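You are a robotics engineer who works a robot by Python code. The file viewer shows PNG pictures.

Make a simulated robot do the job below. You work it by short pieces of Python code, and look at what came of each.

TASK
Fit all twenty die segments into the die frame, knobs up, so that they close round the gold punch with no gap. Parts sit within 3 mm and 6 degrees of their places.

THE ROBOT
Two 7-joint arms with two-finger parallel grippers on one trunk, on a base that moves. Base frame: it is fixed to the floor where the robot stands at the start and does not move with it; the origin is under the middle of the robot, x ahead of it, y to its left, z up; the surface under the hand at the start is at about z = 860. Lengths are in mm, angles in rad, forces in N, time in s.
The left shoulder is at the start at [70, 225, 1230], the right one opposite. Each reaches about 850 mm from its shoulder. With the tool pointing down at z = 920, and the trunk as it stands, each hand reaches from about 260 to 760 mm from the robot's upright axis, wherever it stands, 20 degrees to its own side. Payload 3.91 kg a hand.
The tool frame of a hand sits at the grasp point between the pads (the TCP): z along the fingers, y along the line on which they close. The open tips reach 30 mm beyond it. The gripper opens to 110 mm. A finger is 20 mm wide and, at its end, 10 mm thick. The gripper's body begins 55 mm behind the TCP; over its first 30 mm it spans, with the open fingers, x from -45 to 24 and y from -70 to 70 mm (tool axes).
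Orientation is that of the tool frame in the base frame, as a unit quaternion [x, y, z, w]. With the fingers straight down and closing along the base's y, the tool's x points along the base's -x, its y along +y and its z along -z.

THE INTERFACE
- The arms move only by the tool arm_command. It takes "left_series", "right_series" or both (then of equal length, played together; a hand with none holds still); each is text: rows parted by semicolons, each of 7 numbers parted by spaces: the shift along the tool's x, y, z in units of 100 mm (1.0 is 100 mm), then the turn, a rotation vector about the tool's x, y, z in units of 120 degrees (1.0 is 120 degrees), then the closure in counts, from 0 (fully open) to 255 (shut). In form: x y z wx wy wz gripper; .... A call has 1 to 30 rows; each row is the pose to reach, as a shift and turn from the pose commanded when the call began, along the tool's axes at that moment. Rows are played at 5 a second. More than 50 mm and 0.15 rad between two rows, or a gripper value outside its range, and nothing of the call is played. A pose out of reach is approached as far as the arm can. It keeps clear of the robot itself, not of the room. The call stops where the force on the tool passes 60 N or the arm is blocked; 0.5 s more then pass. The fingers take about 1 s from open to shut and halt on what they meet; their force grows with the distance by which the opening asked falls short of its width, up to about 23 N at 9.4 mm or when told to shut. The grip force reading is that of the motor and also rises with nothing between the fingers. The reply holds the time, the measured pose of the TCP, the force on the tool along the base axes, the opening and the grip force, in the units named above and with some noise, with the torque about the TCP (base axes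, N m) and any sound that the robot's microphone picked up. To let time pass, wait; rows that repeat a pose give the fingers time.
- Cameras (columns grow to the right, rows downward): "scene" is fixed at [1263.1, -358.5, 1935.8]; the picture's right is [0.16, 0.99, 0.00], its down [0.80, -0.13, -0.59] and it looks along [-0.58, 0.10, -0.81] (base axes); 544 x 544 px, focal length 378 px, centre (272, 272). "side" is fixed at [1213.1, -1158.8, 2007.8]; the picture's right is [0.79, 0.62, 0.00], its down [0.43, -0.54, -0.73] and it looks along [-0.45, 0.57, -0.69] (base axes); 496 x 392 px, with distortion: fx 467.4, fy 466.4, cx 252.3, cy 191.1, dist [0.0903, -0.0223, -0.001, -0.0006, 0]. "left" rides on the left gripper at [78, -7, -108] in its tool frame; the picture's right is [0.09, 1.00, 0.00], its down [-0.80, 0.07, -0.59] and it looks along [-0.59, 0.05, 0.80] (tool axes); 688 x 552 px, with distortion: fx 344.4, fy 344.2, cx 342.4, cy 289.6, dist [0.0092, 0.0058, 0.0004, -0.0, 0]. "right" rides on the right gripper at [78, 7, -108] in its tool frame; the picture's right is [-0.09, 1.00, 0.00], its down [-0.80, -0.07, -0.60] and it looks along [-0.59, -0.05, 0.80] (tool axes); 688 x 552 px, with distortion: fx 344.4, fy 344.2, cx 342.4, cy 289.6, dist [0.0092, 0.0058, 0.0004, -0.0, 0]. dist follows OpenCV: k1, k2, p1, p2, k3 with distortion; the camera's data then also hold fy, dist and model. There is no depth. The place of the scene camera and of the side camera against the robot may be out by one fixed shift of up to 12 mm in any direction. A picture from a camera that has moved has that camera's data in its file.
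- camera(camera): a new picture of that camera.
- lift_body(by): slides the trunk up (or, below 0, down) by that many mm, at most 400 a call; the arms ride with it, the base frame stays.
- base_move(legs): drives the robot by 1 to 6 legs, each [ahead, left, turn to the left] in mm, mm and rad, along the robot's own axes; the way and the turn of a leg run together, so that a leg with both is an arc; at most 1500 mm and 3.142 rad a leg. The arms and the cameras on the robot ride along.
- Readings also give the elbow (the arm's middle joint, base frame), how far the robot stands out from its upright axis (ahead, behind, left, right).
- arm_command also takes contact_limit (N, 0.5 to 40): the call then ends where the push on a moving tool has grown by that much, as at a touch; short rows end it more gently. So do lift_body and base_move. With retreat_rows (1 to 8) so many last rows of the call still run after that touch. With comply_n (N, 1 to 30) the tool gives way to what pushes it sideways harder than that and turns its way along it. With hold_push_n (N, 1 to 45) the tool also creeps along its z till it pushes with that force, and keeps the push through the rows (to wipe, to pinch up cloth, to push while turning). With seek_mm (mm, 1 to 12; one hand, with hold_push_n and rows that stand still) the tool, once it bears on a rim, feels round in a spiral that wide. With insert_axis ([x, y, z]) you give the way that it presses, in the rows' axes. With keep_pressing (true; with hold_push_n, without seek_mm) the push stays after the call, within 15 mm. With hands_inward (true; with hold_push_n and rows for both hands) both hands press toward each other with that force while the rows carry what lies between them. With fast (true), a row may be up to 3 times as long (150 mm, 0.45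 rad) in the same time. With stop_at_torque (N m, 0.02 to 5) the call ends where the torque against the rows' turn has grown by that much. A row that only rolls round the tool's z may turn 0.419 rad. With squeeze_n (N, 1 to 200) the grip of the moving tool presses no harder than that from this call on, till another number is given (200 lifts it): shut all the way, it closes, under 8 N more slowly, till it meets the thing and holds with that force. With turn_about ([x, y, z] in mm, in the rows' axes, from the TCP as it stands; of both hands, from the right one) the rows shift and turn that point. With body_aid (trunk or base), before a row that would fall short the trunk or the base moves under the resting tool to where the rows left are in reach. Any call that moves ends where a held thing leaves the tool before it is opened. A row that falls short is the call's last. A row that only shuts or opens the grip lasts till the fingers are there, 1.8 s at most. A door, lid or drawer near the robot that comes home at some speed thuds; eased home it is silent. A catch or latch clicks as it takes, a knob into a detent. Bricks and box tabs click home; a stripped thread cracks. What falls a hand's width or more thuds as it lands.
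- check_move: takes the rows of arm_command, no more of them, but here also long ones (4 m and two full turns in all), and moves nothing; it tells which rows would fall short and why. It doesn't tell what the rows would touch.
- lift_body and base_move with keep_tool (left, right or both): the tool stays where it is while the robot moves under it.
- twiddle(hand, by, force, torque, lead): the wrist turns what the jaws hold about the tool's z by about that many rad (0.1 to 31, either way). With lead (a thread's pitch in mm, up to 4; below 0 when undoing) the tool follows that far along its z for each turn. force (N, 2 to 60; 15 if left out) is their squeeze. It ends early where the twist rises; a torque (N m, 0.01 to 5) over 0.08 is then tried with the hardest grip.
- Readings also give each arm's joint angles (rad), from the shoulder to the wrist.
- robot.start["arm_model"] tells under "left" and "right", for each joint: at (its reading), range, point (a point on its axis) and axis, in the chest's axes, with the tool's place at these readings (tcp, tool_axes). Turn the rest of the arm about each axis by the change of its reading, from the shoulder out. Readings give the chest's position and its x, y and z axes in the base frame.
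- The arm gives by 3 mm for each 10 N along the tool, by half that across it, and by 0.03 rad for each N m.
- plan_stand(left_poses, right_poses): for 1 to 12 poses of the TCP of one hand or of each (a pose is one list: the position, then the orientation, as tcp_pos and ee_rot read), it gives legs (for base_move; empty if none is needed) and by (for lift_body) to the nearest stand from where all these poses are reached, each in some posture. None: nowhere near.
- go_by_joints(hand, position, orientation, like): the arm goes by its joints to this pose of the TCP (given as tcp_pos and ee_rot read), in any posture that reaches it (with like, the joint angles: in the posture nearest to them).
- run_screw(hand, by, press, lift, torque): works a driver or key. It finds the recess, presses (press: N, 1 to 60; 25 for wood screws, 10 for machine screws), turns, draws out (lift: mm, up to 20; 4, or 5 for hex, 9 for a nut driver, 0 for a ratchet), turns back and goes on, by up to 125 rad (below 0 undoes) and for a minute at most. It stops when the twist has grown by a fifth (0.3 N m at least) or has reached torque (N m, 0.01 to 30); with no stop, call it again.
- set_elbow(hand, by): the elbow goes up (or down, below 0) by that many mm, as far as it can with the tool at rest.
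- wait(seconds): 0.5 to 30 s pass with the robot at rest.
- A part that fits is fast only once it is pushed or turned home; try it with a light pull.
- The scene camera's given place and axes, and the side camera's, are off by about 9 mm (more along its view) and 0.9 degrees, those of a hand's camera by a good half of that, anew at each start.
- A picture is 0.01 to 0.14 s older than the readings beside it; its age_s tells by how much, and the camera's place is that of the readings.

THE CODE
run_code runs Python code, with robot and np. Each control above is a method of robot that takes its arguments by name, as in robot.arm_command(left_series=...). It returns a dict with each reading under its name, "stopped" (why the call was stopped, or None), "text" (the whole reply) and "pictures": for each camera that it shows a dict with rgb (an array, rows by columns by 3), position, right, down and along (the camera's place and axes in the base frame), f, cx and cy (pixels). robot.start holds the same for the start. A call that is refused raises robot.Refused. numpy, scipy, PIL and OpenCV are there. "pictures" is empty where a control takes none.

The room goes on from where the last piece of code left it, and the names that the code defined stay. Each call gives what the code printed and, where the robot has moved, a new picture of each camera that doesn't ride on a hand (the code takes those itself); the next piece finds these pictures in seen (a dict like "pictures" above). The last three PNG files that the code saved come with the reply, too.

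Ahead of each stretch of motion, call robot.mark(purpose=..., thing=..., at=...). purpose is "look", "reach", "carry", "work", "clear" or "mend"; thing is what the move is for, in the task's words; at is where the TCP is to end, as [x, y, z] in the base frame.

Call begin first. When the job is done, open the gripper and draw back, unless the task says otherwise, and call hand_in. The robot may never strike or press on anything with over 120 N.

Request:
begin()

```text
The code runs in /workdir/runs/start0.
time: 0.0
left_tcp_pos: [443.5, -11.4, 1200.6]
left_ee_rot: [0.0, 1.0, 0.0, -0.001]
left_ft_force: [-0.4, 0.6, -0.2]
left_wrist_torque: [0.01, 0.0, -0.02]
left_finger_gap: 109.9
left_gripper_force: 0.0
left_joint angles: [2.751, 0.007, -2.307, 1.663, -0.707, 1.112, -3.002]
left_elbow: [198.3, 212.2, 1501.9]
right_tcp_pos: [444.7, -385.9, 1143.1]
right_ee_rot: [0.0, 1.0, 0.001, -0.001]
right_ft_force: [-0.4, -0.7, 0.1]
right_wrist_torque: [0.0, -0.03, 0.0]
right_finger_gap: 109.9
right_gripper_force: 0.0
right_joint angles: [-0.293, 2.325, 0.354, 1.775, -1.358, 0.688, 2.105]
right_elbow: [149.7, -438.0, 1426.3]
trunk travel left (down, up): [-725.0, 215.0]
robot x, y, heading: [-2.4, -0.3, 0.002]
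stands out: [496.0, 265.0, 290.0, 520.0]
chest position: [4.2, -3.5, 1229.6]
chest axes: [[1.0, 0.0, -0.0035], [0.0, 1.0, 0.0017], [0.0035, -0.0017, 1.0]]
at 0 s; pictures: scene, side
```

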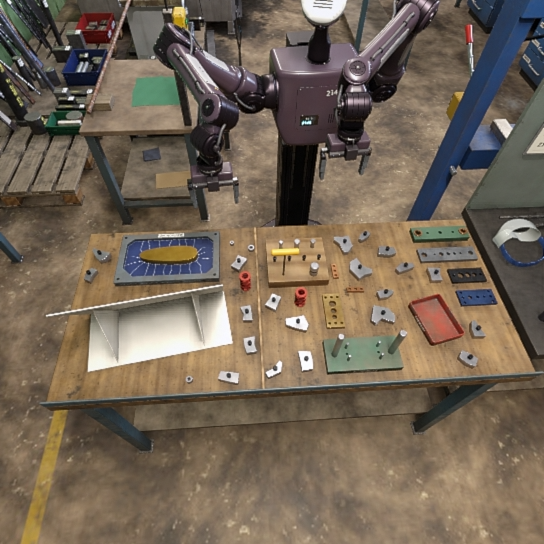

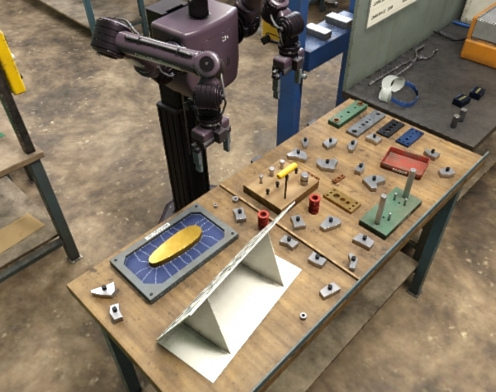

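```python
import cv2, numpy as np
from PIL import Image
print(robot.start.keys())
for k,v in robot.start['pictures'].items():
    print(k,{a:b for a,b in v.items() if a!='rgb'})
print(robot.start['arm_model'])
def save(name,img,s=1,crop=None):
    if crop is not None:
        x0,y0,x1,y1=crop; img=img[y0:y1,x0:x1]
    if s!=1: img=cv2.resize(img,None,fx=s,fy=s,interpolation=cv2.INTER_CUBIC)
    Image.fromarray(np.ascontiguousarray(img)).save(name)
r=robot.camera(camera='left'); L0=r['pictures']['left']
print(r['text'])
r=robot.camera(camera='right'); R0=r['pictures']['right']
print({a:b for a,b in R0.items() if a!='rgb'})
save('l.png',L0['rgb'],2);save('r.png',R0['rgb'],2)
save('s.png',robot.start['pictures']['scene']['rgb'],3,(40,200,544,420))
```

```text
dict_keys(['stopped', 'text', 'time', 'left_tcp_pos', 'left_ee_rot', 'left_ft_force', 'left_wrist_torque', 'left_finger_gap', 'left_gripper_force', 'left_joint angles', 'left_elbow', 'right_tcp_pos', 'right_ee_rot', 'right_ft_force', 'right_wrist_torque', 'right_finger_gap', 'right_gripper_force', 'right_joint angles', 'right_elbow', 'trunk travel left (down, up)', 'robot x, y, heading', 'stands out', 'chest position', 'chest axes', 'pictures', 'arm_model'])
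scene {'position': array([1263.1, -358.5, 1935.8]), 'right': array([0.1641, 0.9864, 0.    ]), 'down': array([ 0.7989, -0.1329, -0.5865]), 'along': array([-0.5786,  0.0962, -0.8099]), 'f': 378.5, 'cx': 272.0, 'cy': 272.0, 'age_s': 0.03}
right {'position': array([ 366.9, -379. , 1251.5]), 'right': array([0.0885, 0.9961, 0.0018]), 'down': array([ 0.8013, -0.0722,  0.5939]), 'along': array([ 0.5917, -0.0512, -0.8045]), 'f': 344.4, 'cx': 342.4, 'cy': 289.6, 'fy': 344.2, 'dist': array([ 0.0092,  0.0058,  0.0004, -0.    ,  0.    ]), 'model': 'radial', 'age_s': 0.036}
left {'position': array([ 366.1,  -18.1, 1307.9]), 'right': array([-8.95e-02,  9.96e-01,  9.00e-04]), 'down': array([0.8013, 0.0715, 0.594 ]), 'along': array([ 0.5915,  0.0538, -0.8045]), 'f': 344.4, 'cx': 342.4, 'cy': 289.6, 'fy': 344.2, 'dist': array([ 0.0092,  0.0058,  0.0004, -0.    ,  0.    ]), 'model': 'radial', 'age_s': 0.035}
side {'position': array([ 1213.1, -1158.8,  2007.8]), 'right': array([0.7861, 0.6181, 0.    ]), 'down': array([ 0.4256, -0.5413, -0.7252]), 'along': array([-0.4482,  0.5701, -0.6886]), 'f': 467.4, 'cx': 252.3, 'cy': 191.1, 'fy': 466.4, 'dist': array([ 0.0903, -0.0223, -0.001 , -0.0006,  0.    ]), 'model': 'radial', 'age_s': 0.044}
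{'left': {'at': [2.75064, 0.00716, -2.30733, 1.66243, -0.70721, 1.11212, -3.00197], 'range': [[-1.15192, 2.96706], [-0.40143, 2.56563], [-2.56563, 2.56563], [0.03491, 2.51327], [-1.46608, 1.46608], [-2.00713, 2.00713], [-3.00197, 3.00197]], 'point': [[65.8, 157.2, 0.1], [65.8, 227.2, 0.0], [99.8, 227.9, 83.4], [191.6, 215.0, 272.8], [367.5, 3.2, 196.4], [434.2, -6.2, 163.6], [434.6, -6.4, 108.6]], 'axis': [[0.0, -1.0, 0.0017], [-0.9259, 0.0007, 0.3778], [-0.3778, -0.0088, -0.9258], [0.6841, 0.6712, -0.2855], [-0.4334, 0.0591, -0.8993], [0.1388, 0.9903, -0.0018], [-0.0057, 0.0026, 1.0]], 'slides': [False, False, False, False, False, False, False], 'tcp': [435.3, -6.7, -26.4], 'tool_axes': [[-1.0, -0.0003, -0.0057], [-0.0003, 1.0, -0.0026], [0.0057, -0.0026, -1.0]]}, 'right': {'at': [-0.29322, 2.3253, 0.355, 1.7757, -1.35787, 0.68766, 2.10399], 'range': [[-1.15192, 2.96706], [-0.40143, 2.56563], [-2.56563, 2.56563], [0.03491, 2.51327], [-1.46608, 1.46608], [-2.00713, 2.00713], [-3.00197, 3.00197]], 'point': [[65.8, -152.8, 0.7], [65.8, -222.8, 0.8], [83.4, -288.3, 60.0], [143.9, -436.3, 197.6], [411.2, -341.0, 165.1], [435.8, -382.2, 107.4], [436.1, -382.3, 52.4]], 'axis': [[0.0, -1.0, 0.0017], [-0.9583, 0.0005, 0.2857], [0.1957, -0.7275, 0.6576], [-0.1379, 0.6435, 0.7529], [0.3891, -0.6639, 0.6387], [0.8611, 0.5083, 0.0038], [0.0059, -0.0025, -1.0]], 'slides': [False, False, False, False, False, False, False], 'tcp': [436.9, -382.6, -82.6], 'tool_axes': [[-1.0, 0.0, -0.0059], [0.0, 1.0, -0.0025], [0.0059, -0.0025, -1.0]]}}
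taken
{'position': array([ 366.9, -379. , 1251.5]), 'right': array([0.0885, 0.9961, 0.0018]), 'down': array([ 0.8013, -0.0722,  0.5939]), 'along': array([ 0.5917, -0.0512, -0.8045]), 'f': 344.4, 'cx': 342.4, 'cy': 289.6, 'fy': 344.2, 'dist': array([ 0.0092,  0.0058,  0.0004, -0.    ,  0.    ]), 'model': 'radial', 'age_s': 0.036}
at 0 s; pictures: l.png, r.png, s.png
```

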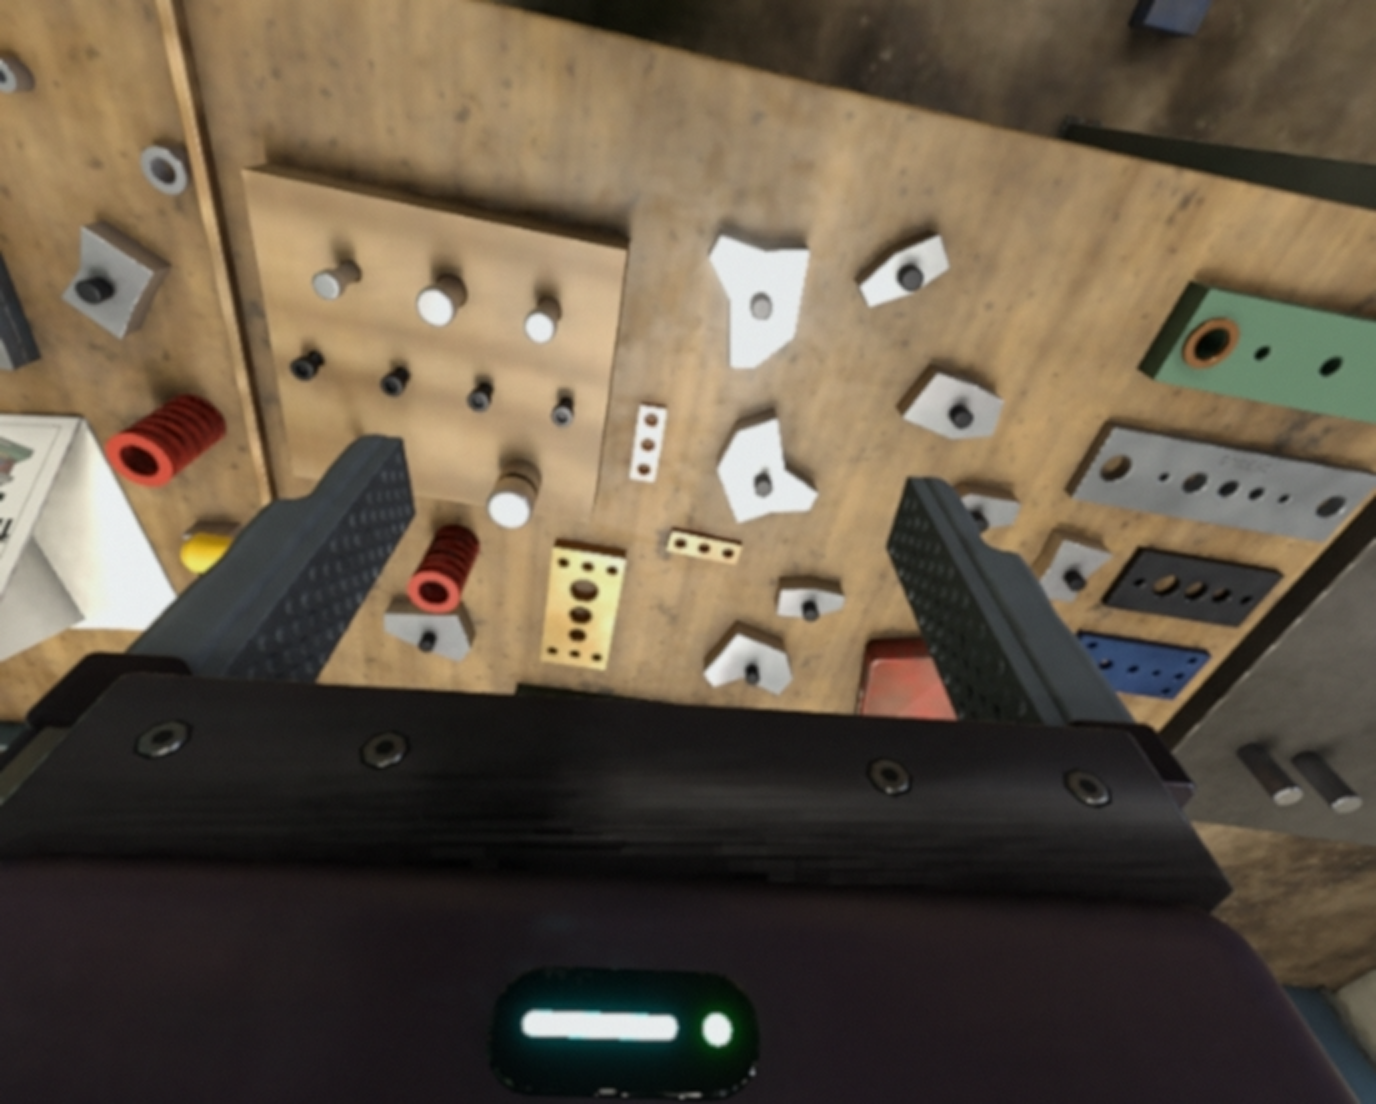

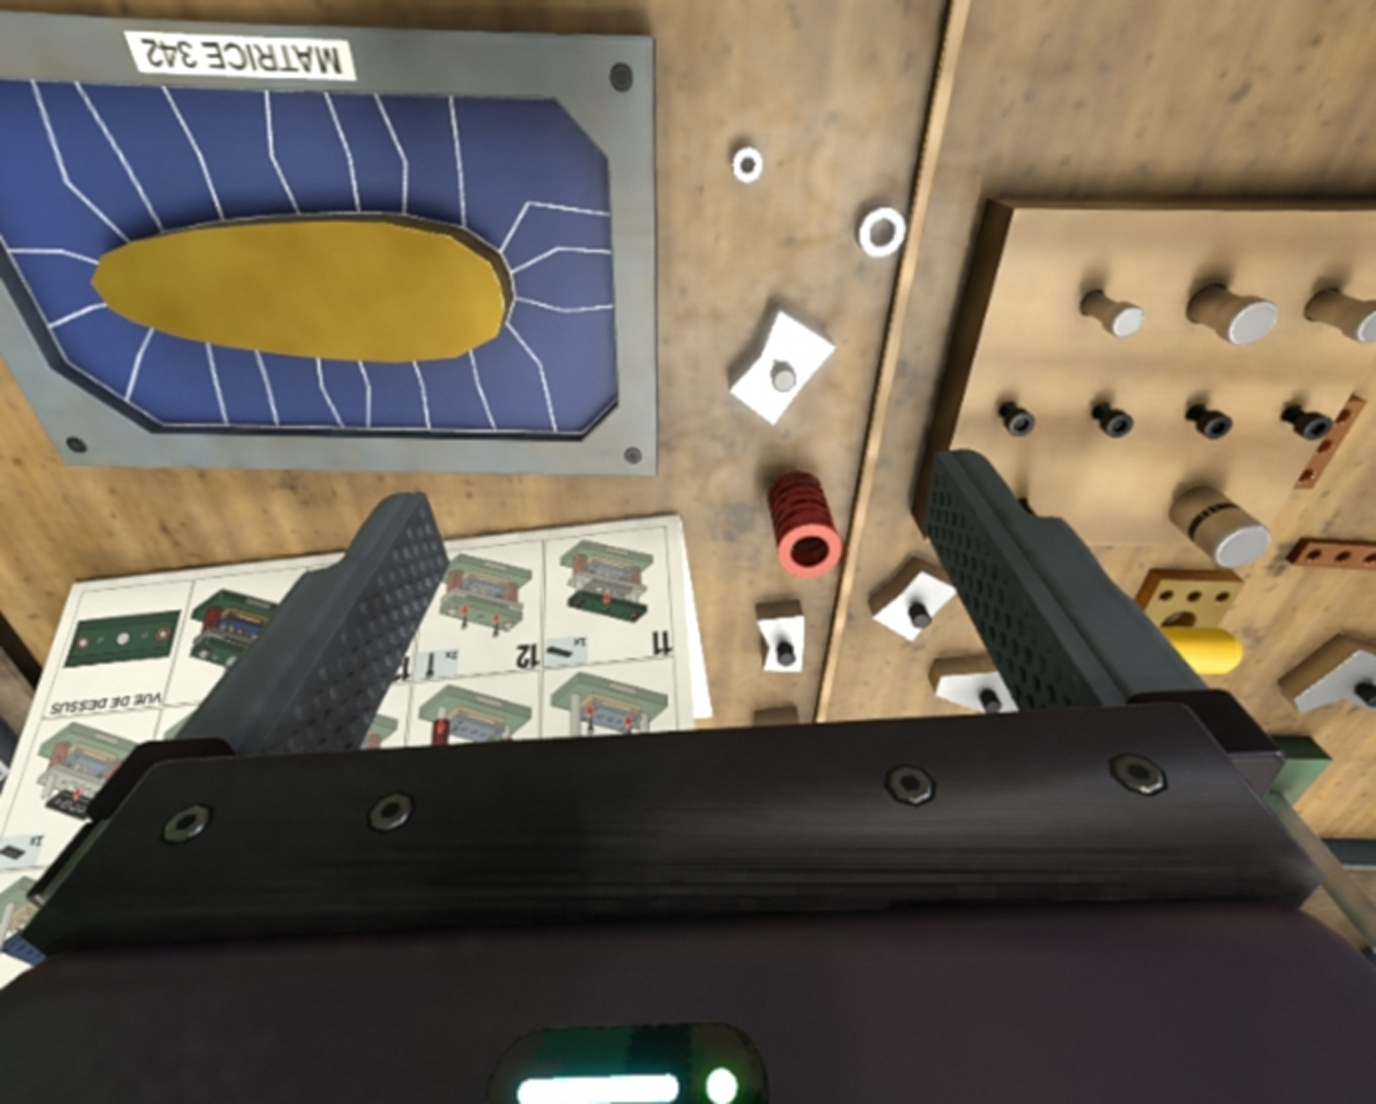

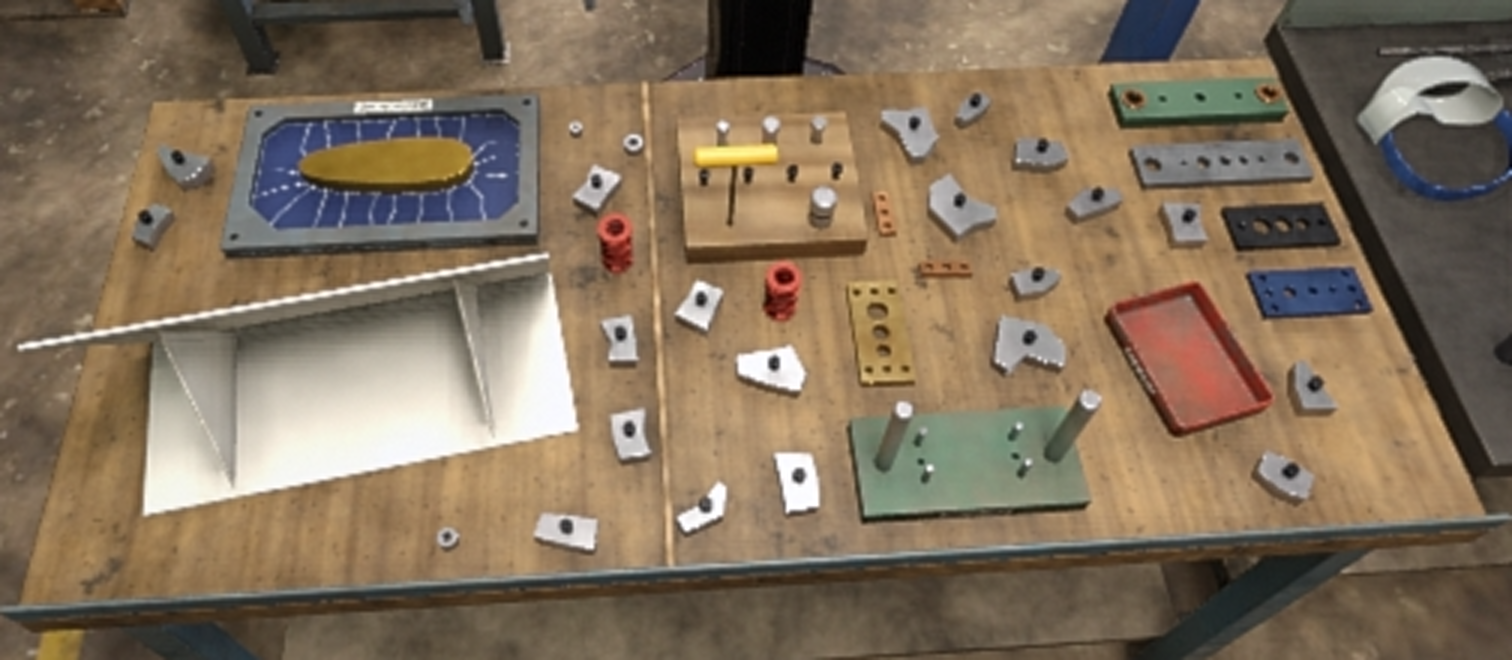

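```python
from scipy.spatial.transform import Rotation as Rot
import pickle
def camR(p):
    M=np.array([p['right'],p['down'],p['along']]).T
    u,s,vt=np.linalg.svd(M); return u@vt
def proj(p,X):
    X=np.asarray(X,float); R=p.get('R'); R=camR(p) if R is None else R
    c=(X-p['position'])@R
    x=c[...,0]/c[...,2]; y=c[...,1]/c[...,2]
    d=p.get('dist')
    if d is not None:
        r2=x*x+y*y; k=1+d[0]*r2+d[1]*r2*r2+d[4]*r2**3
        x,y=x*k+2*d[2]*x*y+d[3]*(r2+2*x*x), y*k+d[2]*(r2+2*y*y)+2*d[3]*x*y
    u=np.stack([p['f']*x+p['cx'],p.get('fy',p['f'])*y+p['cy']],-1)
    u[c[...,2]<=1]=-1e4
    return u
def ray(p,uv):
    uv=np.asarray(uv,float); R=p.get('R'); R=camR(p) if R is None else R
    x0=(uv[...,0]-p['cx'])/p['f']; y0=(uv[...,1]-p['cy'])/p.get('fy',p['f'])
    x,y=x0.copy(),y0.copy(); d=p.get('dist')
    if d is not None:
        for i in range(8):
            r2=x*x+y*y; k=1+d[0]*r2+d[1]*r2*r2+d[4]*r2**3
            x,y=(x0-2*d[2]*x*y-d[3]*(r2+2*x*x))/k,(y0-d[2]*(r2+2*y*y)-2*d[3]*x*y)/k
    return np.stack([x,y,np.ones_like(x)],-1)@R.T
def back(p,uv,z):
    d=ray(p,uv); t=(z-p['position'][2])/d[...,2]
    return p['position']+d*t[...,None]
def ortho(p,x0,x1,y0,y1,z,s=1.0,grid=None):
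    # columns: +y, rows: +x
    xs=x0+np.arange(int((x1-x0)*s))/s; ys=y0+np.arange(int((y1-y0)*s))/s
    Y,X=np.meshgrid(ys,xs); P=np.stack([X,Y,np.full_like(X,z)],-1)
    u=proj(p,P).astype(np.float32)
    im=cv2.remap(p['rgb'],u[...,0],u[...,1],cv2.INTER_CUBIC)
    if grid:
        im=im.copy()
        for x in np.arange(np.ceil(x0/grid)*grid,x1,grid):
            r=int(round((x-x0)*s)); cv2.putText(im,str(int(x)),(2,r+4),0,0.4,(0,255,255),1)
            for y in np.arange(np.ceil(y0/grid)*grid,y1,grid):
                c=int(round((y-y0)*s)); cv2.drawMarker(im,(c,r),(0,255,255),cv2.MARKER_CROSS,5,1)
        for y in np.arange(np.ceil(y0/grid)*grid,y1,grid):
            c=int(round((y-y0)*s)); cv2.putText(im,str(int(y)),(c-14,12),0,0.4,(0,255,255),1)
    return im
SC0=robot.start['pictures']['scene']; SD0=robot.start['pictures']['side']
save('o1.png',ortho(SC0,200,1000,-1000,600,870,1.0,100))
save('o2.png',ortho(R0,250,750,-850,-50,865,2.0,50))
save('o3.png',ortho(L0,250,850,-350,550,875,1.8,50))
```

```text
at 0 s; pictures: o1.png, o2.png, o3.png
```

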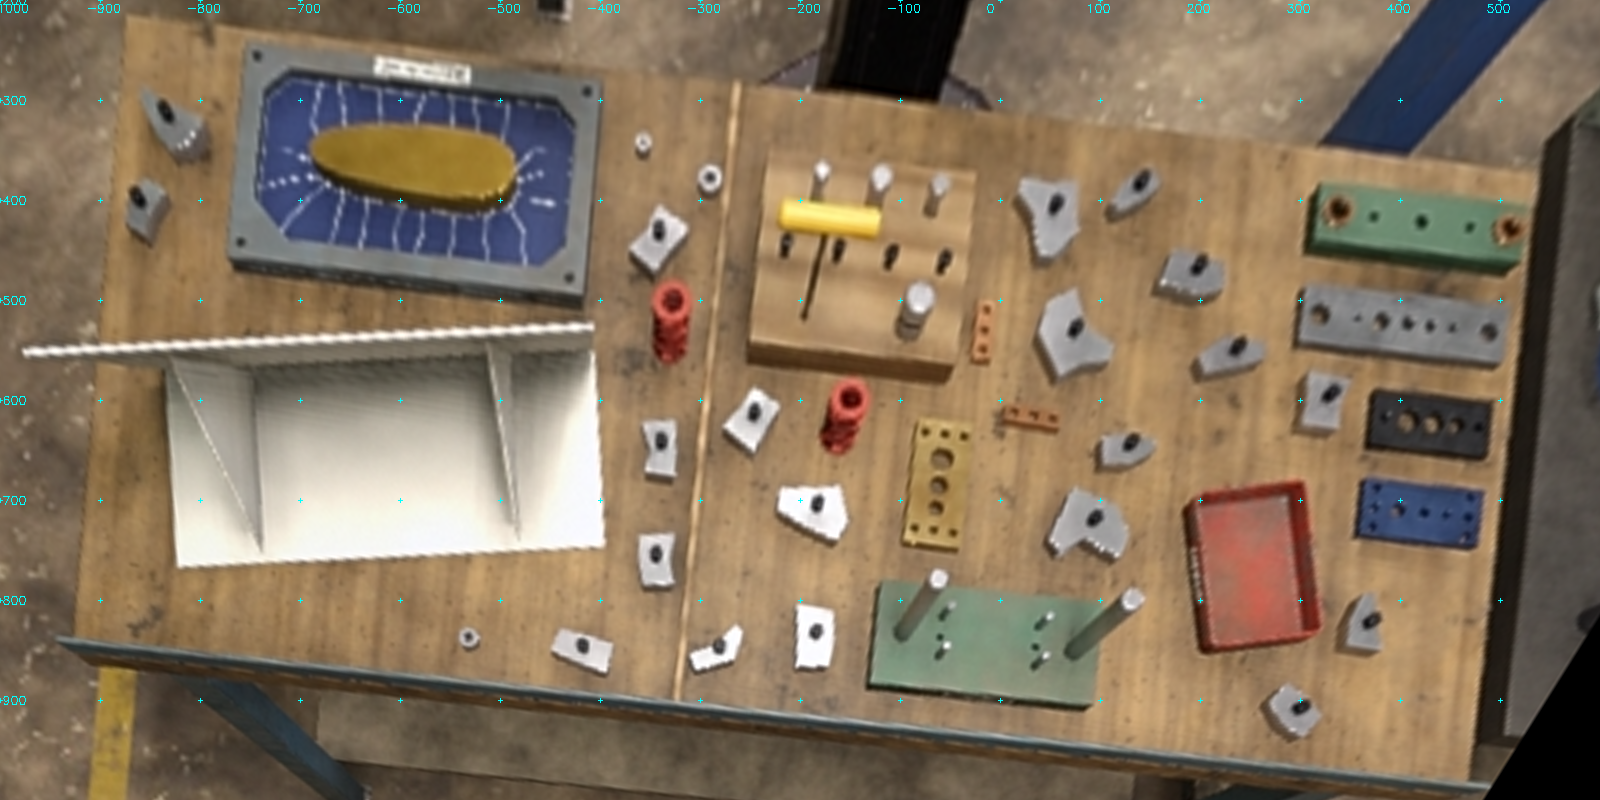

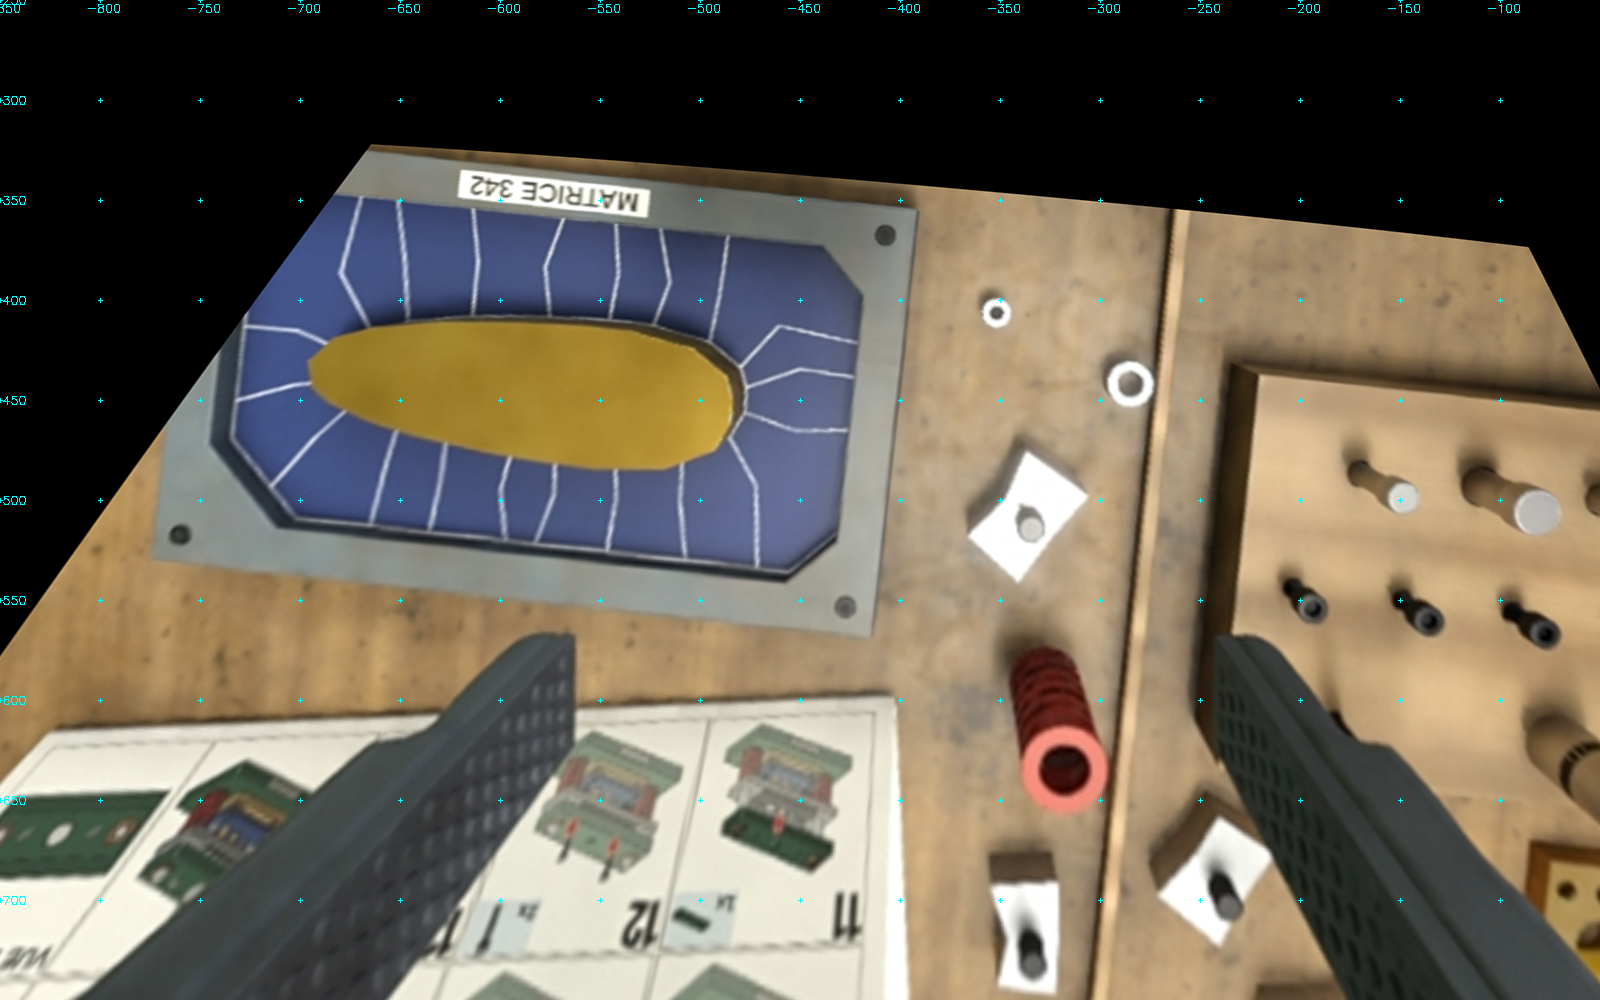

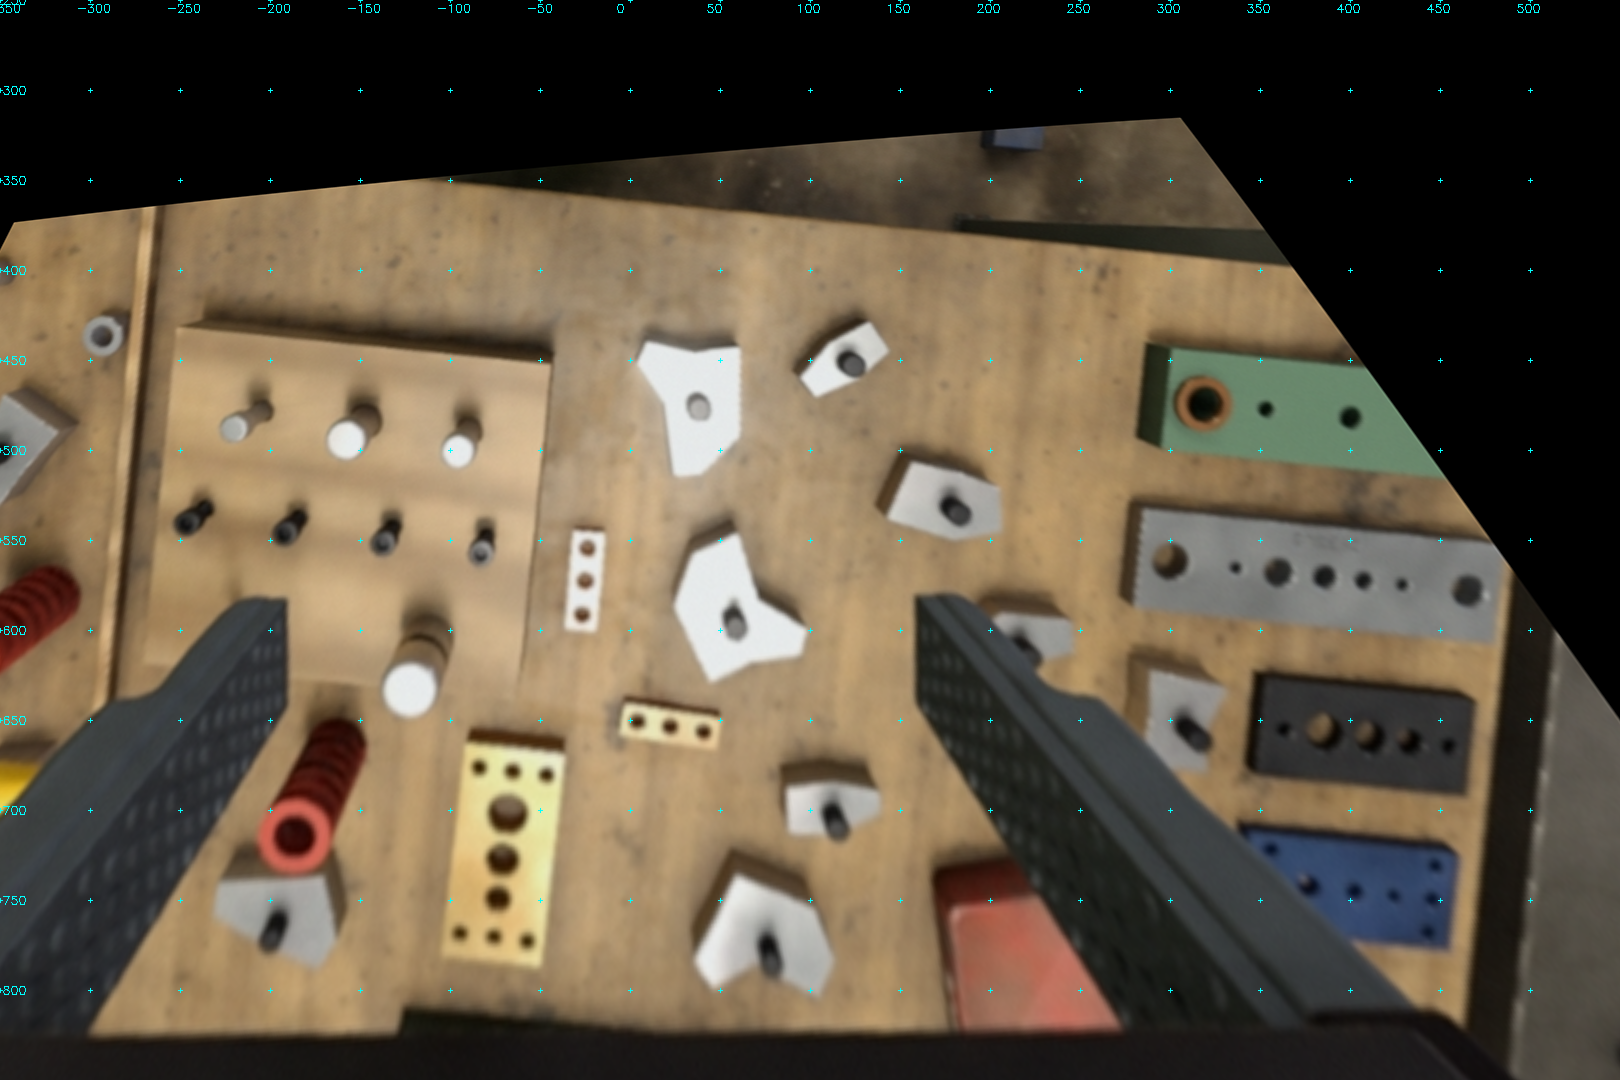

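```python
save('a.png',SD0['rgb'],3)
save('b.png',SC0['rgb'],3,(0,100,544,500))
print(robot.plan_stand(right_poses=[[940,280,910,0,1,0,0]]))
print(robot.plan_stand(right_poses=[[895,-415,910,0,1,0,0],[400,-720,910,0,1,0,0],[400,-440,910,0,1,0,0]]))
print(robot.plan_stand(left_poses=[[940,280,910,0,1,0,0]]))
```

```text
{'stopped': None, 'text': 'legs: [[150.0, 300.0, 0.0], [0.0, 0.0, 1.047]]\nby: -100.0', 'legs': [[150.0, 300.0, 0.0], [0.0, 0.0, 1.047]], 'by': -100.0, 'pictures': {}}
{'stopped': None, 'text': 'legs: [[150.0, -75.0, 0.0], [0.0, 0.0, 0.524]]\nby: 0.0', 'legs': [[150.0, -75.0, 0.0], [0.0, 0.0, 0.524]], 'by': 0.0, 'pictures': {}}
{'stopped': None, 'text': 'legs: [[150.0, 150.0, 0.0], [0.0, 0.0, -1.047]]\nby: -100.0', 'legs': [[150.0, 150.0, 0.0], [0.0, 0.0, -1.047]], 'by': -100.0, 'pictures': {}}
at 0 s; pictures: scene, side, a.png, b.png
```

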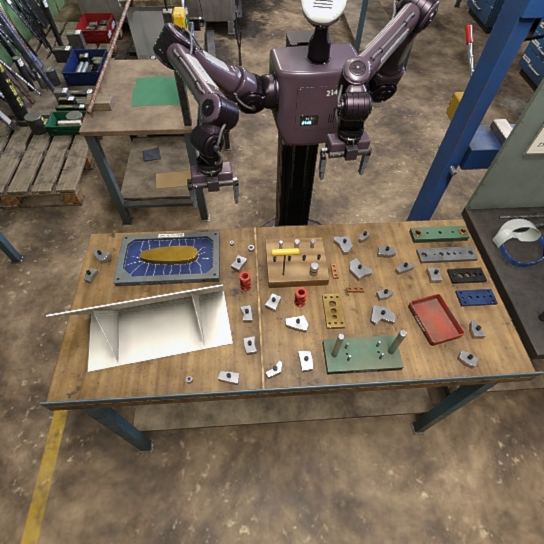

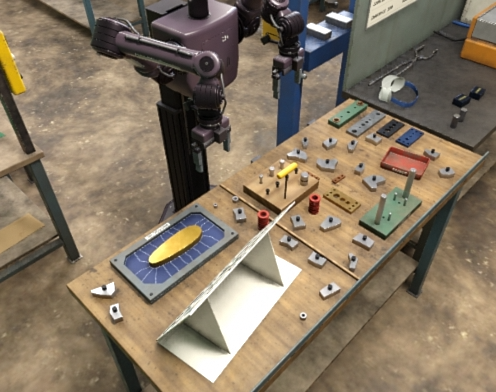

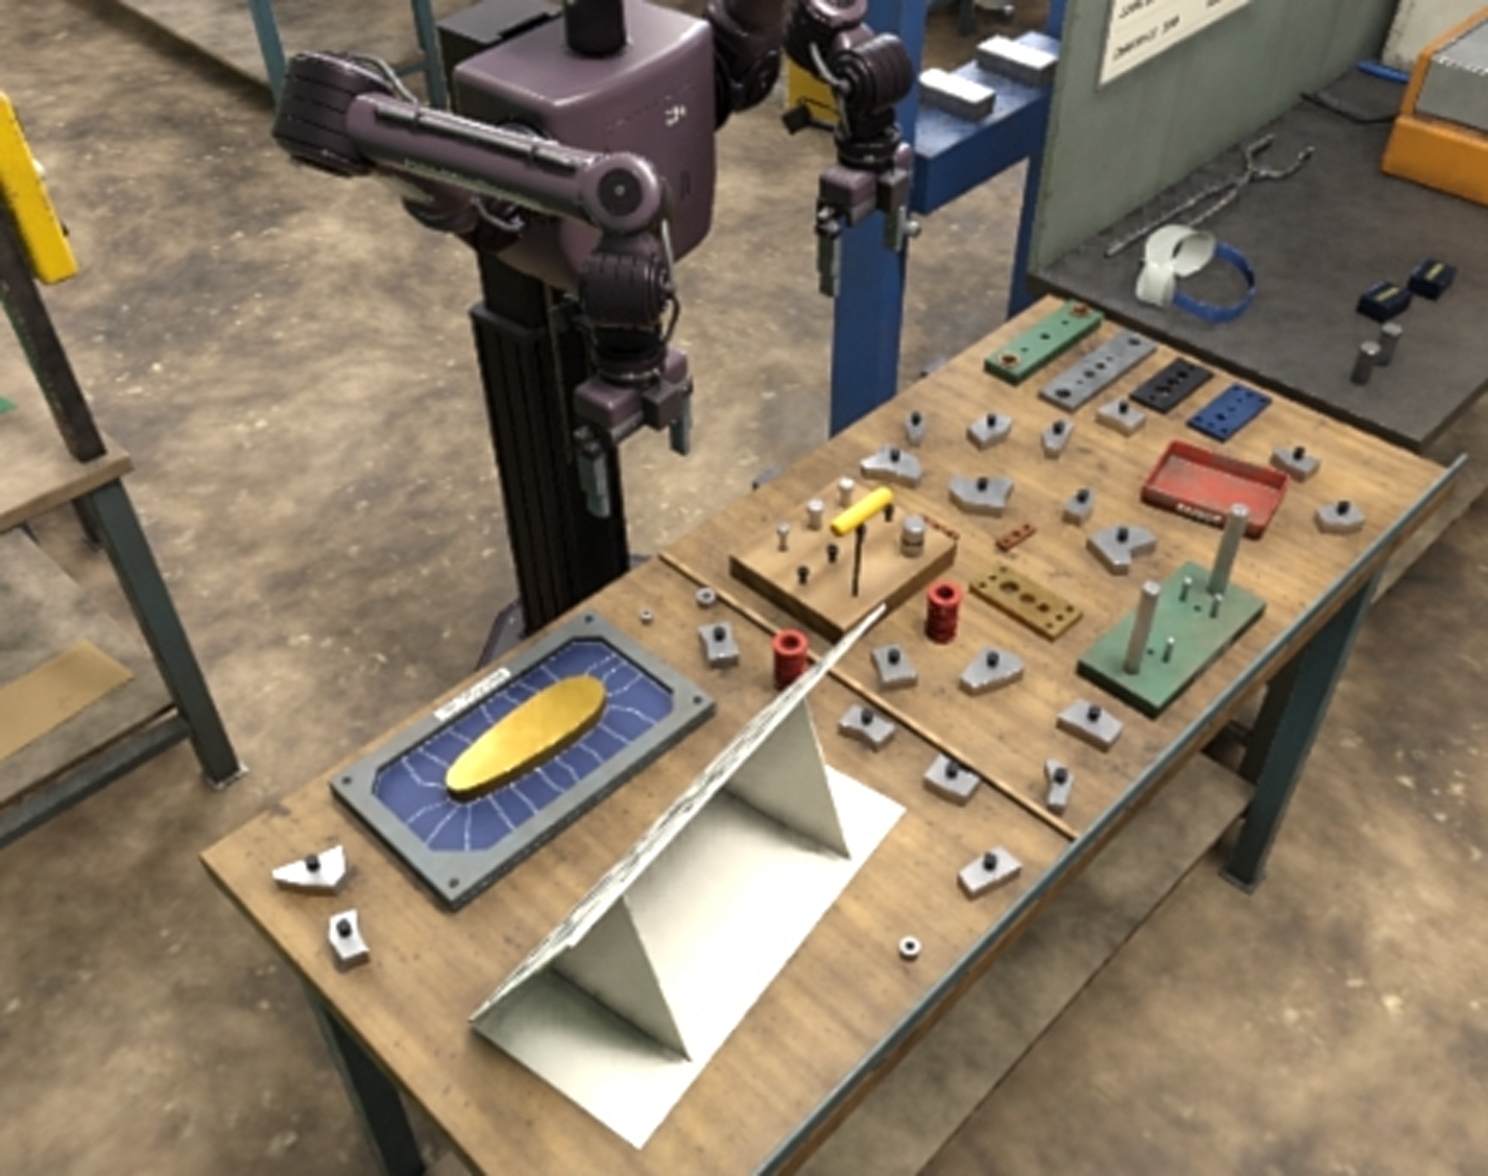

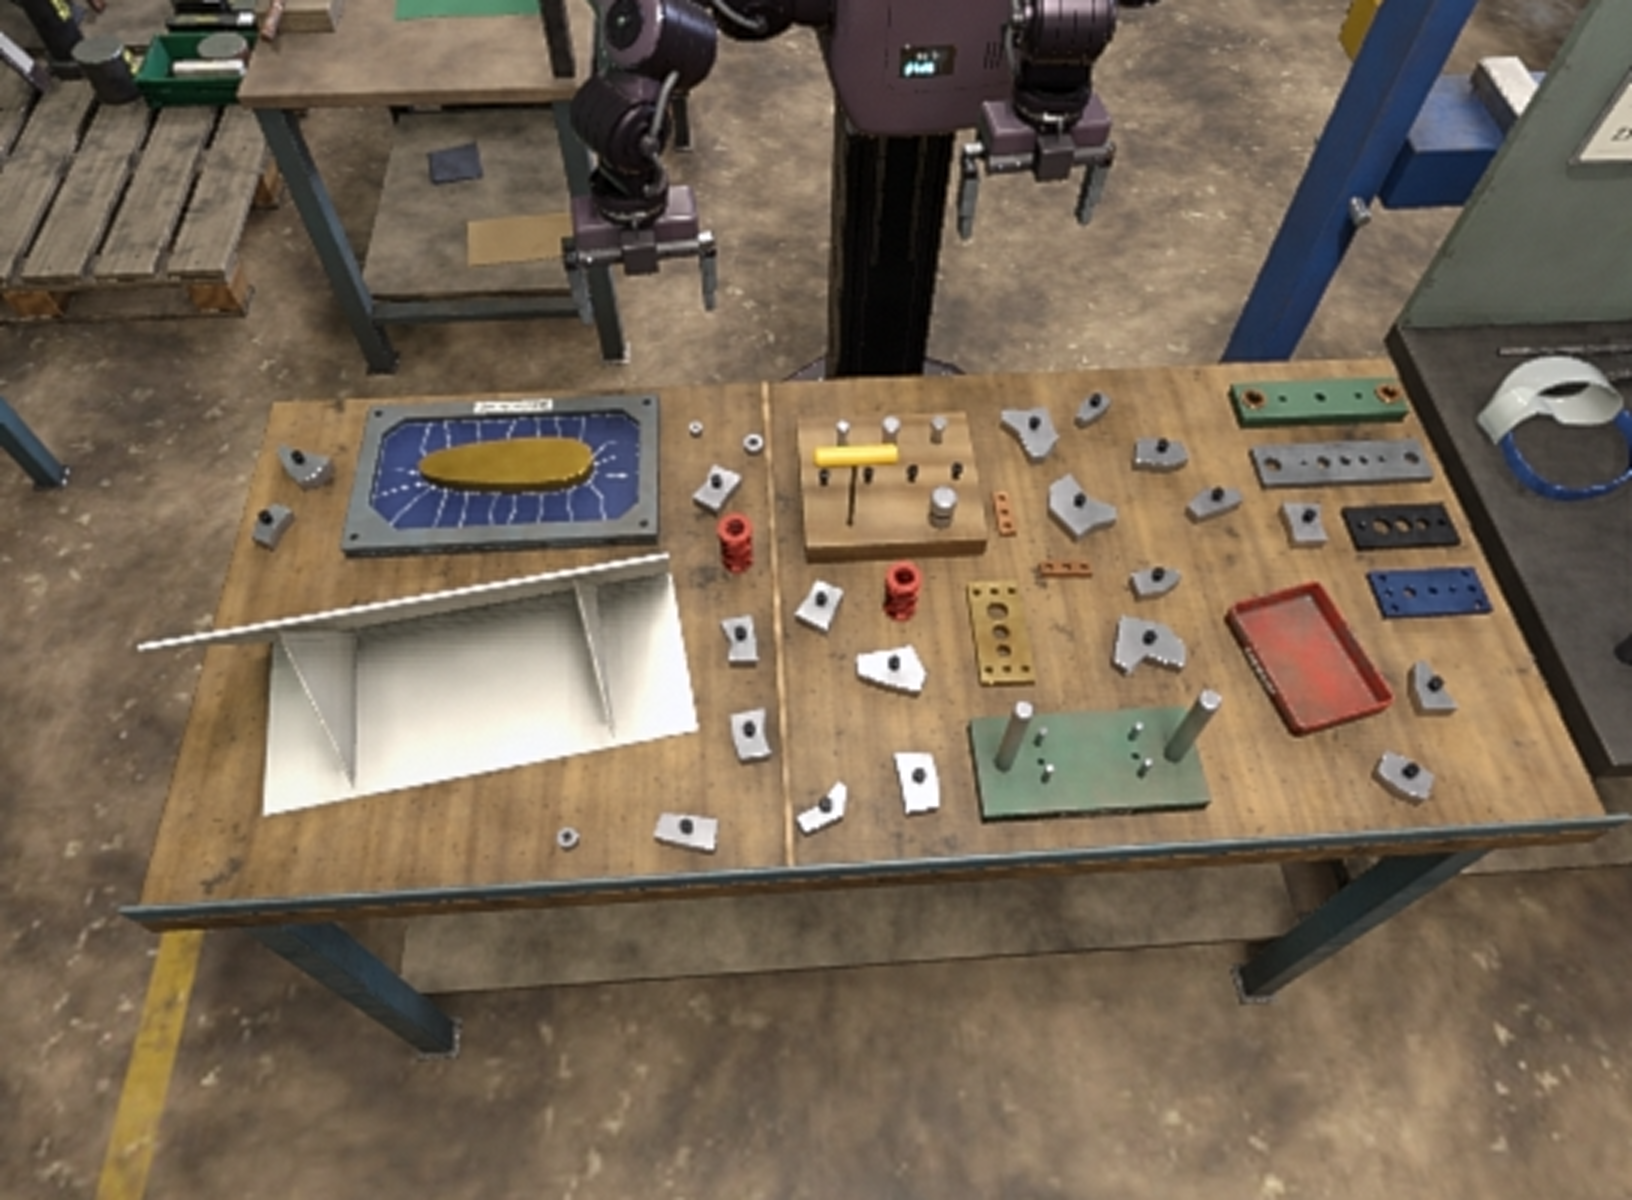

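```python
from scipy.optimize import least_squares
def S(x,y): return ((x+.5)/3-.5,100+(y+.5)/3-.5)
def D(x,y): return ((x+.5)/3-.5,(y+.5)/3-.5)
def H(x,y): return ((x+.5)/2-.5,(y+.5)/2-.5)
obs={
'scrA':dict(S=S(647,402),D=D(589,619),R=H(621,76)),
'scrB':dict(S=S(643,523),D=D(697,699),R=H(632,455)),
'scrC':dict(S=S(354,537),D=D(454,883),R=H(75,444)),
'scrD':dict(S=S(378,414),D=D(347,779)),
'wash1':dict(S=S(696,428),D=D(646,615),R=H(747,164),L=H(3,74)),
'wash2':dict(S=S(753,442),D=D(705,595),R=H(882,232),L=H(162,169)),
'spr1':dict(S=S(735,526),D=D(790,640),R=H(809,549),L=H(139,459)),
'spr2':dict(S=S(903,575),D=D(944,593),L=H(434,592)),
'pin1':dict(S=S(843,426),D=D(783,528),R=H(1127,320),L=H(328,284)),
'pin2':dict(S=S(891,424),D=D(815,505),R=H(1253,322),L=H(436,305)),
'pin3':dict(S=S(939,422),D=D(846,484),L=H(540,326)),
'pin4':dict(S=S(943,498),D=D(913,525),R=H(1242,545),L=H(509,509)),
'gb1':dict(S=S(1254,398),D=D(1008,359),L=H(1211,343)),
'gb2':dict(S=S(1320,397),D=D(1045,336),L=H(1330,366)),
'gy1':dict(S=S(1272,464),D=D(1065,393),L=H(1114,467)),
'gy2':dict(S=S(1412,458),D=D(1134,342),L=H(1330,506)),
'br1':dict(S=S(997,610),D=D(1010,587),L=H(584,590)),
'br2':dict(S=S(1003,650),D=D(1043,609),L=H(577,635)),
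'signTR':dict(S=S(668,555),D=D(885,607)),
'signTL':dict(S=S(139,647),D=D(570,945)),
'signBR':dict(S=S(697,731),D=D(905,809)),
'signBL':dict(S=S(264,814),D=D(641,1145)),
'signFL':dict(D=D(471,1022),R=H(74,582)),
'post1':dict(S=S(1023,709),D=D(1150,587)),
'post2':dict(S=S(1211,698),D=D(1240,511)),
'Tl':dict(S=S(816,456),D=D(836,527)),
'Tr':dict(S=S(897,454),D=D(890,495),R=H(1240,650)),
'tabFR':dict(S=S(273,403),D=D(203,856)),
'tabFL':dict(S=S(1392,360),D=D(1052,294)),
'lipL':dict(S=S(1627,818),D=D(1464,456)),
'wash3':dict(S=S(567,836),D=D(909,946)),
'foot':dict(S=S(1255,1002),D=D(1243,893)),
}
knobs={1:(S(297,458),D(312,862)),2:(S(266,517),D(344,928)),3:(S(717,481),D(720,634)),4:(S(741,634),D(870,718)),5:(S(750,730),D(953,770)),6:(S(686,826),D(990,860)),
7:(S(821,599),D(894,658)),8:(S(894,663),D(993,661)),9:(S(919,775),D(1094,713)),10:(S(826,804),D(1060,775)),11:(S(1035,423),D(895,455)),12:(S(1096,401),D(916,419)),
13:(S(1080,500),D(982,485)),14:(S(1162,446),D(992,420)),15:(S(1218,495),D(1059,427)),16:(S(1309,516),D(1124,407)),17:(S(1158,574),D(1083,496)),18:(S(1149,637),D(1122,535)),
19:(S(1435,684),D(1299,453)),20:(S(1411,770),D(1342,508))}
for k,(a,b) in knobs.items(): obs['k%d'%k]=dict(S=a,D=b)
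obs['k3'].update(R=H(783,375),L=H(95,289));obs['k4'].update(R=H(785,651));obs['k7'].update(R=H(918,613));obs['k8'].update(R=H(990,700),L=H(428,640))
for k,uv in {11:(761,305),12:(909,277),13:(763,483),14:(960,414),16:(1075,578),17:(810,607),18:(752,672)}.items(): obs['k%d'%k]['L']=H(*uv)
cams=dict(S=SC0,D=SD0,R=R0,L=L0)
def adj(p,v):
    q=dict(p); q['R']=Rot.from_rotvec(v[3:6]).as_matrix()@camR(p); q['position']=p['position']+v[:3]; return q
def tri(ps,uvs):
    A=np.zeros((3,3));b=np.zeros(3)
    for p,uv in zip(ps,uvs):
        d=ray(p,uv);d/=np.linalg.norm(d);M=np.eye(3)-np.outer(d,d);A+=M;b+=M@p['position']
    return np.linalg.solve(A,b)
names=list(obs)
X0=np.array([tri([cams[c] for c in obs[n]],list(obs[n].values())) for n in names])
def res(v):
    cs={c:adj(cams[c],v[6*i:6*i+6]) for i,c in enumerate('SDRL')}
    X=v[25:].reshape(-1,3);r=[]
    for n,x in zip(names,X):
        for c,uv in obs[n].items(): r+=list((proj(cs[c],x[None])[0]-uv)/0.5)
        if n[0]=='k': r.append((x[2]-v[24])/1.5)
    for i,(a,b) in enumerate([(12,.016),(12,.016),(3,.006),(3,.006)]):
        r+=list(v[6*i:6*i+3]/a)+list(v[6*i+3:6*i+6]/b)
    return np.array(r)
sol=least_squares(res,np.r_[np.zeros(24),885,X0.ravel()],loss='soft_l1',x_scale='jac')
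v=sol.x;print(np.round(v[:24].reshape(4,6),3),v[24],np.sqrt(np.mean(res(v)**2)))
PT=dict(zip(names,v[25:].reshape(-1,3)))
for n in names: print(n,np.round(PT[n]))
CS={c:adj(cams[c],v[6*i:6*i+6]) for i,c in enumerate('SDRL')}; camadj={c:v[6*i:6*i+6].copy() for i,c in enumerate('SDRL')}
```

```text
[[ 7.1390e+00 -9.7130e+00 -1.2676e+01  8.0000e-03 -2.0000e-02 -3.0000e-03]
 [-3.4260e+00  3.6130e+00 -6.6820e+00 -2.0000e-03  8.0000e-03  4.0000e-03]
 [ 4.2400e-01 -1.1970e+00 -1.3500e+00 -4.0000e-03  2.0000e-03  3.0000e-03]
 [-6.0900e-01  1.5360e+00  3.0540e+00  1.0000e-03 -7.0000e-03 -2.0000e-03]] 893.4005737780717 0.4220738441459542
scrA [ 367. -408.  889.]
scrB [ 540. -427.  890.]
scrC [ 508. -739.  889.]
scrD [ 335. -722.  890.]
wash1 [ 404. -355.  875.]
wash2 [ 438. -291.  879.]
spr1 [ 588. -330.  929.]
spr2 [ 676. -166.  929.]
pin1 [ 474. -192.  932.]
pin2 [ 479. -138.  933.]
pin3 [485. -84. 933.]
pin4 [ 594. -105.  943.]
gb1 [474. 312. 890.]
gb2 [483. 394. 887.]
gy1 [565. 302. 878.]
gy2 [582. 469. 878.]
br1 [705. -67. 879.]
br2 [753. -73. 879.]
signTR [ 743. -396. 1126.]
signTL [ 762. -814. 1126.]
signBR [ 784. -395.  867.]
signBL [ 805. -810.  870.]
signFL [ 614. -821.  869.]
post1 [ 876. -107. 1010.]
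post2 [ 893.   61. 1008.]
Tl [ 582. -242. 1026.]
Tr [ 591. -157. 1024.]
tabFR [ 279. -856.  865.]
tabFL [421. 527. 864.]
lipL [1027.  456.  897.]
wash3 [ 876. -527.  876.]
foot [985. 436. -62.]
k1 [ 390. -807.  894.]
k2 [ 469. -834.  893.]
k3 [ 499. -341.  894.]
k4 [ 697. -339.  892.]
k5 [ 805. -344.  893.]
k6 [ 890. -414.  894.]
k7 [ 670. -251.  893.]
k8 [ 756. -190.  894.]
k9 [ 877. -190.  894.]
k10 [ 891. -283.  893.]
k11 [474.  38. 894.]
k12 [452. 119. 893.]
k13 [590.  57. 893.]
k14 [530. 175. 893.]
k15 [607. 214. 894.]
k16 [651. 304. 893.]
k17 [696. 111. 893.]
k18 [769.  76. 894.]
k19 [867. 345. 894.]
k20 [949. 278. 893.]
at 0 s; pictures: none, as the robot has not moved
```

```python
a=cv2.resize(SC0['rgb'][195:240,250:340],None,fx=10,fy=10,interpolation=cv2.INTER_CUBIC)
b=cv2.resize(SD0['rgb'][140:235,145:290],None,fx=8,fy=8,interpolation=cv2.INTER_CUBIC)
g=lambda im:(255*(im/255.)**0.6).astype(np.uint8)
save('a.png',g(a));save('b.png',g(b))
for z in (100,150,200,250,300,350):
    print(z,'shelf S',np.round(back(CS['S'],np.array([S(402,992),S(1280,942)]),z))[:,:2].tolist(),'D',np.round(back(CS['D'],np.array([D(1235,815),D(905,1170)]),z))[:,:2].tolist())
    print('   base S',np.round(back(CS['S'],np.array([S(790,378),S(830,358),S(925,360),S(968,372)]),z))[:,:2].tolist(),'D',np.round(back(CS['D'],np.array([D(478,668),D(490,625),D(515,600),D(755,487),D(780,465)]),z))[:,:2].tolist())
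print(np.round(back(CS['S'],np.array([S(1255,990),S(438,1045)]),0)),np.round(back(CS['D'],np.array([D(1243,880)]),0)))
```

```text
100 shelf S [[784.0, -900.0], [933.0, 443.0]] D [[927.0, 446.0], [830.0, -380.0]]
   base S [[-344.0, -132.0], [-388.0, -38.0], [-350.0, 165.0], [-301.0, 249.0]] D [[-304.0, -99.0], [-368.0, -8.0], [-380.0, 70.0], [-227.0, 624.0], [-231.0, 715.0]]
150 shelf S [[797.0, -885.0], [942.0, 420.0]] D [[935.0, 404.0], [840.0, -401.0]]
   base S [[-300.0, -139.0], [-342.0, -47.0], [-305.0, 150.0], [-258.0, 232.0]] D [[-264.0, -127.0], [-327.0, -38.0], [-338.0, 37.0], [-189.0, 577.0], [-193.0, 666.0]]
200 shelf S [[811.0, -870.0], [951.0, 398.0]] D [[942.0, 362.0], [850.0, -421.0]]
   base S [[-256.0, -145.0], [-297.0, -56.0], [-261.0, 136.0], [-215.0, 215.0]] D [[-224.0, -154.0], [-285.0, -68.0], [-296.0, 5.0], [-151.0, 530.0], [-155.0, 616.0]]
250 shelf S [[824.0, -856.0], [961.0, 376.0]] D [[949.0, 320.0], [860.0, -441.0]]
   base S [[-211.0, -152.0], [-251.0, -65.0], [-216.0, 121.0], [-172.0, 198.0]] D [[-184.0, -182.0], [-244.0, -98.0], [-254.0, -27.0], [-114.0, 483.0], [-117.0, 567.0]]
300 shelf S [[837.0, -841.0], [970.0, 354.0]] D [[957.0, 278.0], [870.0, -462.0]]
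   base S [[-167.0, -158.0], [-206.0, -74.0], [-172.0, 106.0], [-129.0, 181.0]] D [[-145.0, -210.0], [-202.0, -128.0], [-213.0, -59.0], [-76.0, 437.0], [-79.0, 518.0]]
350 shelf S [[851.0, -827.0], [979.0, 331.0]] D [[964.0, 235.0], [880.0, -482.0]]
   base S [[-123.0, -165.0], [-160.0, -83.0], [-128.0, 92.0], [-86.0, 164.0]] D [[-105.0, -238.0], [-161.0, -159.0], [-171.0, -92.0], [-38.0, 390.0], [-41.0, 469.0]]
[[ 978.  418.    0.]
 [ 846. -871.    0.]] [[979. 413.  -0.]]
at 0 s; pictures: a.png, b.png
```

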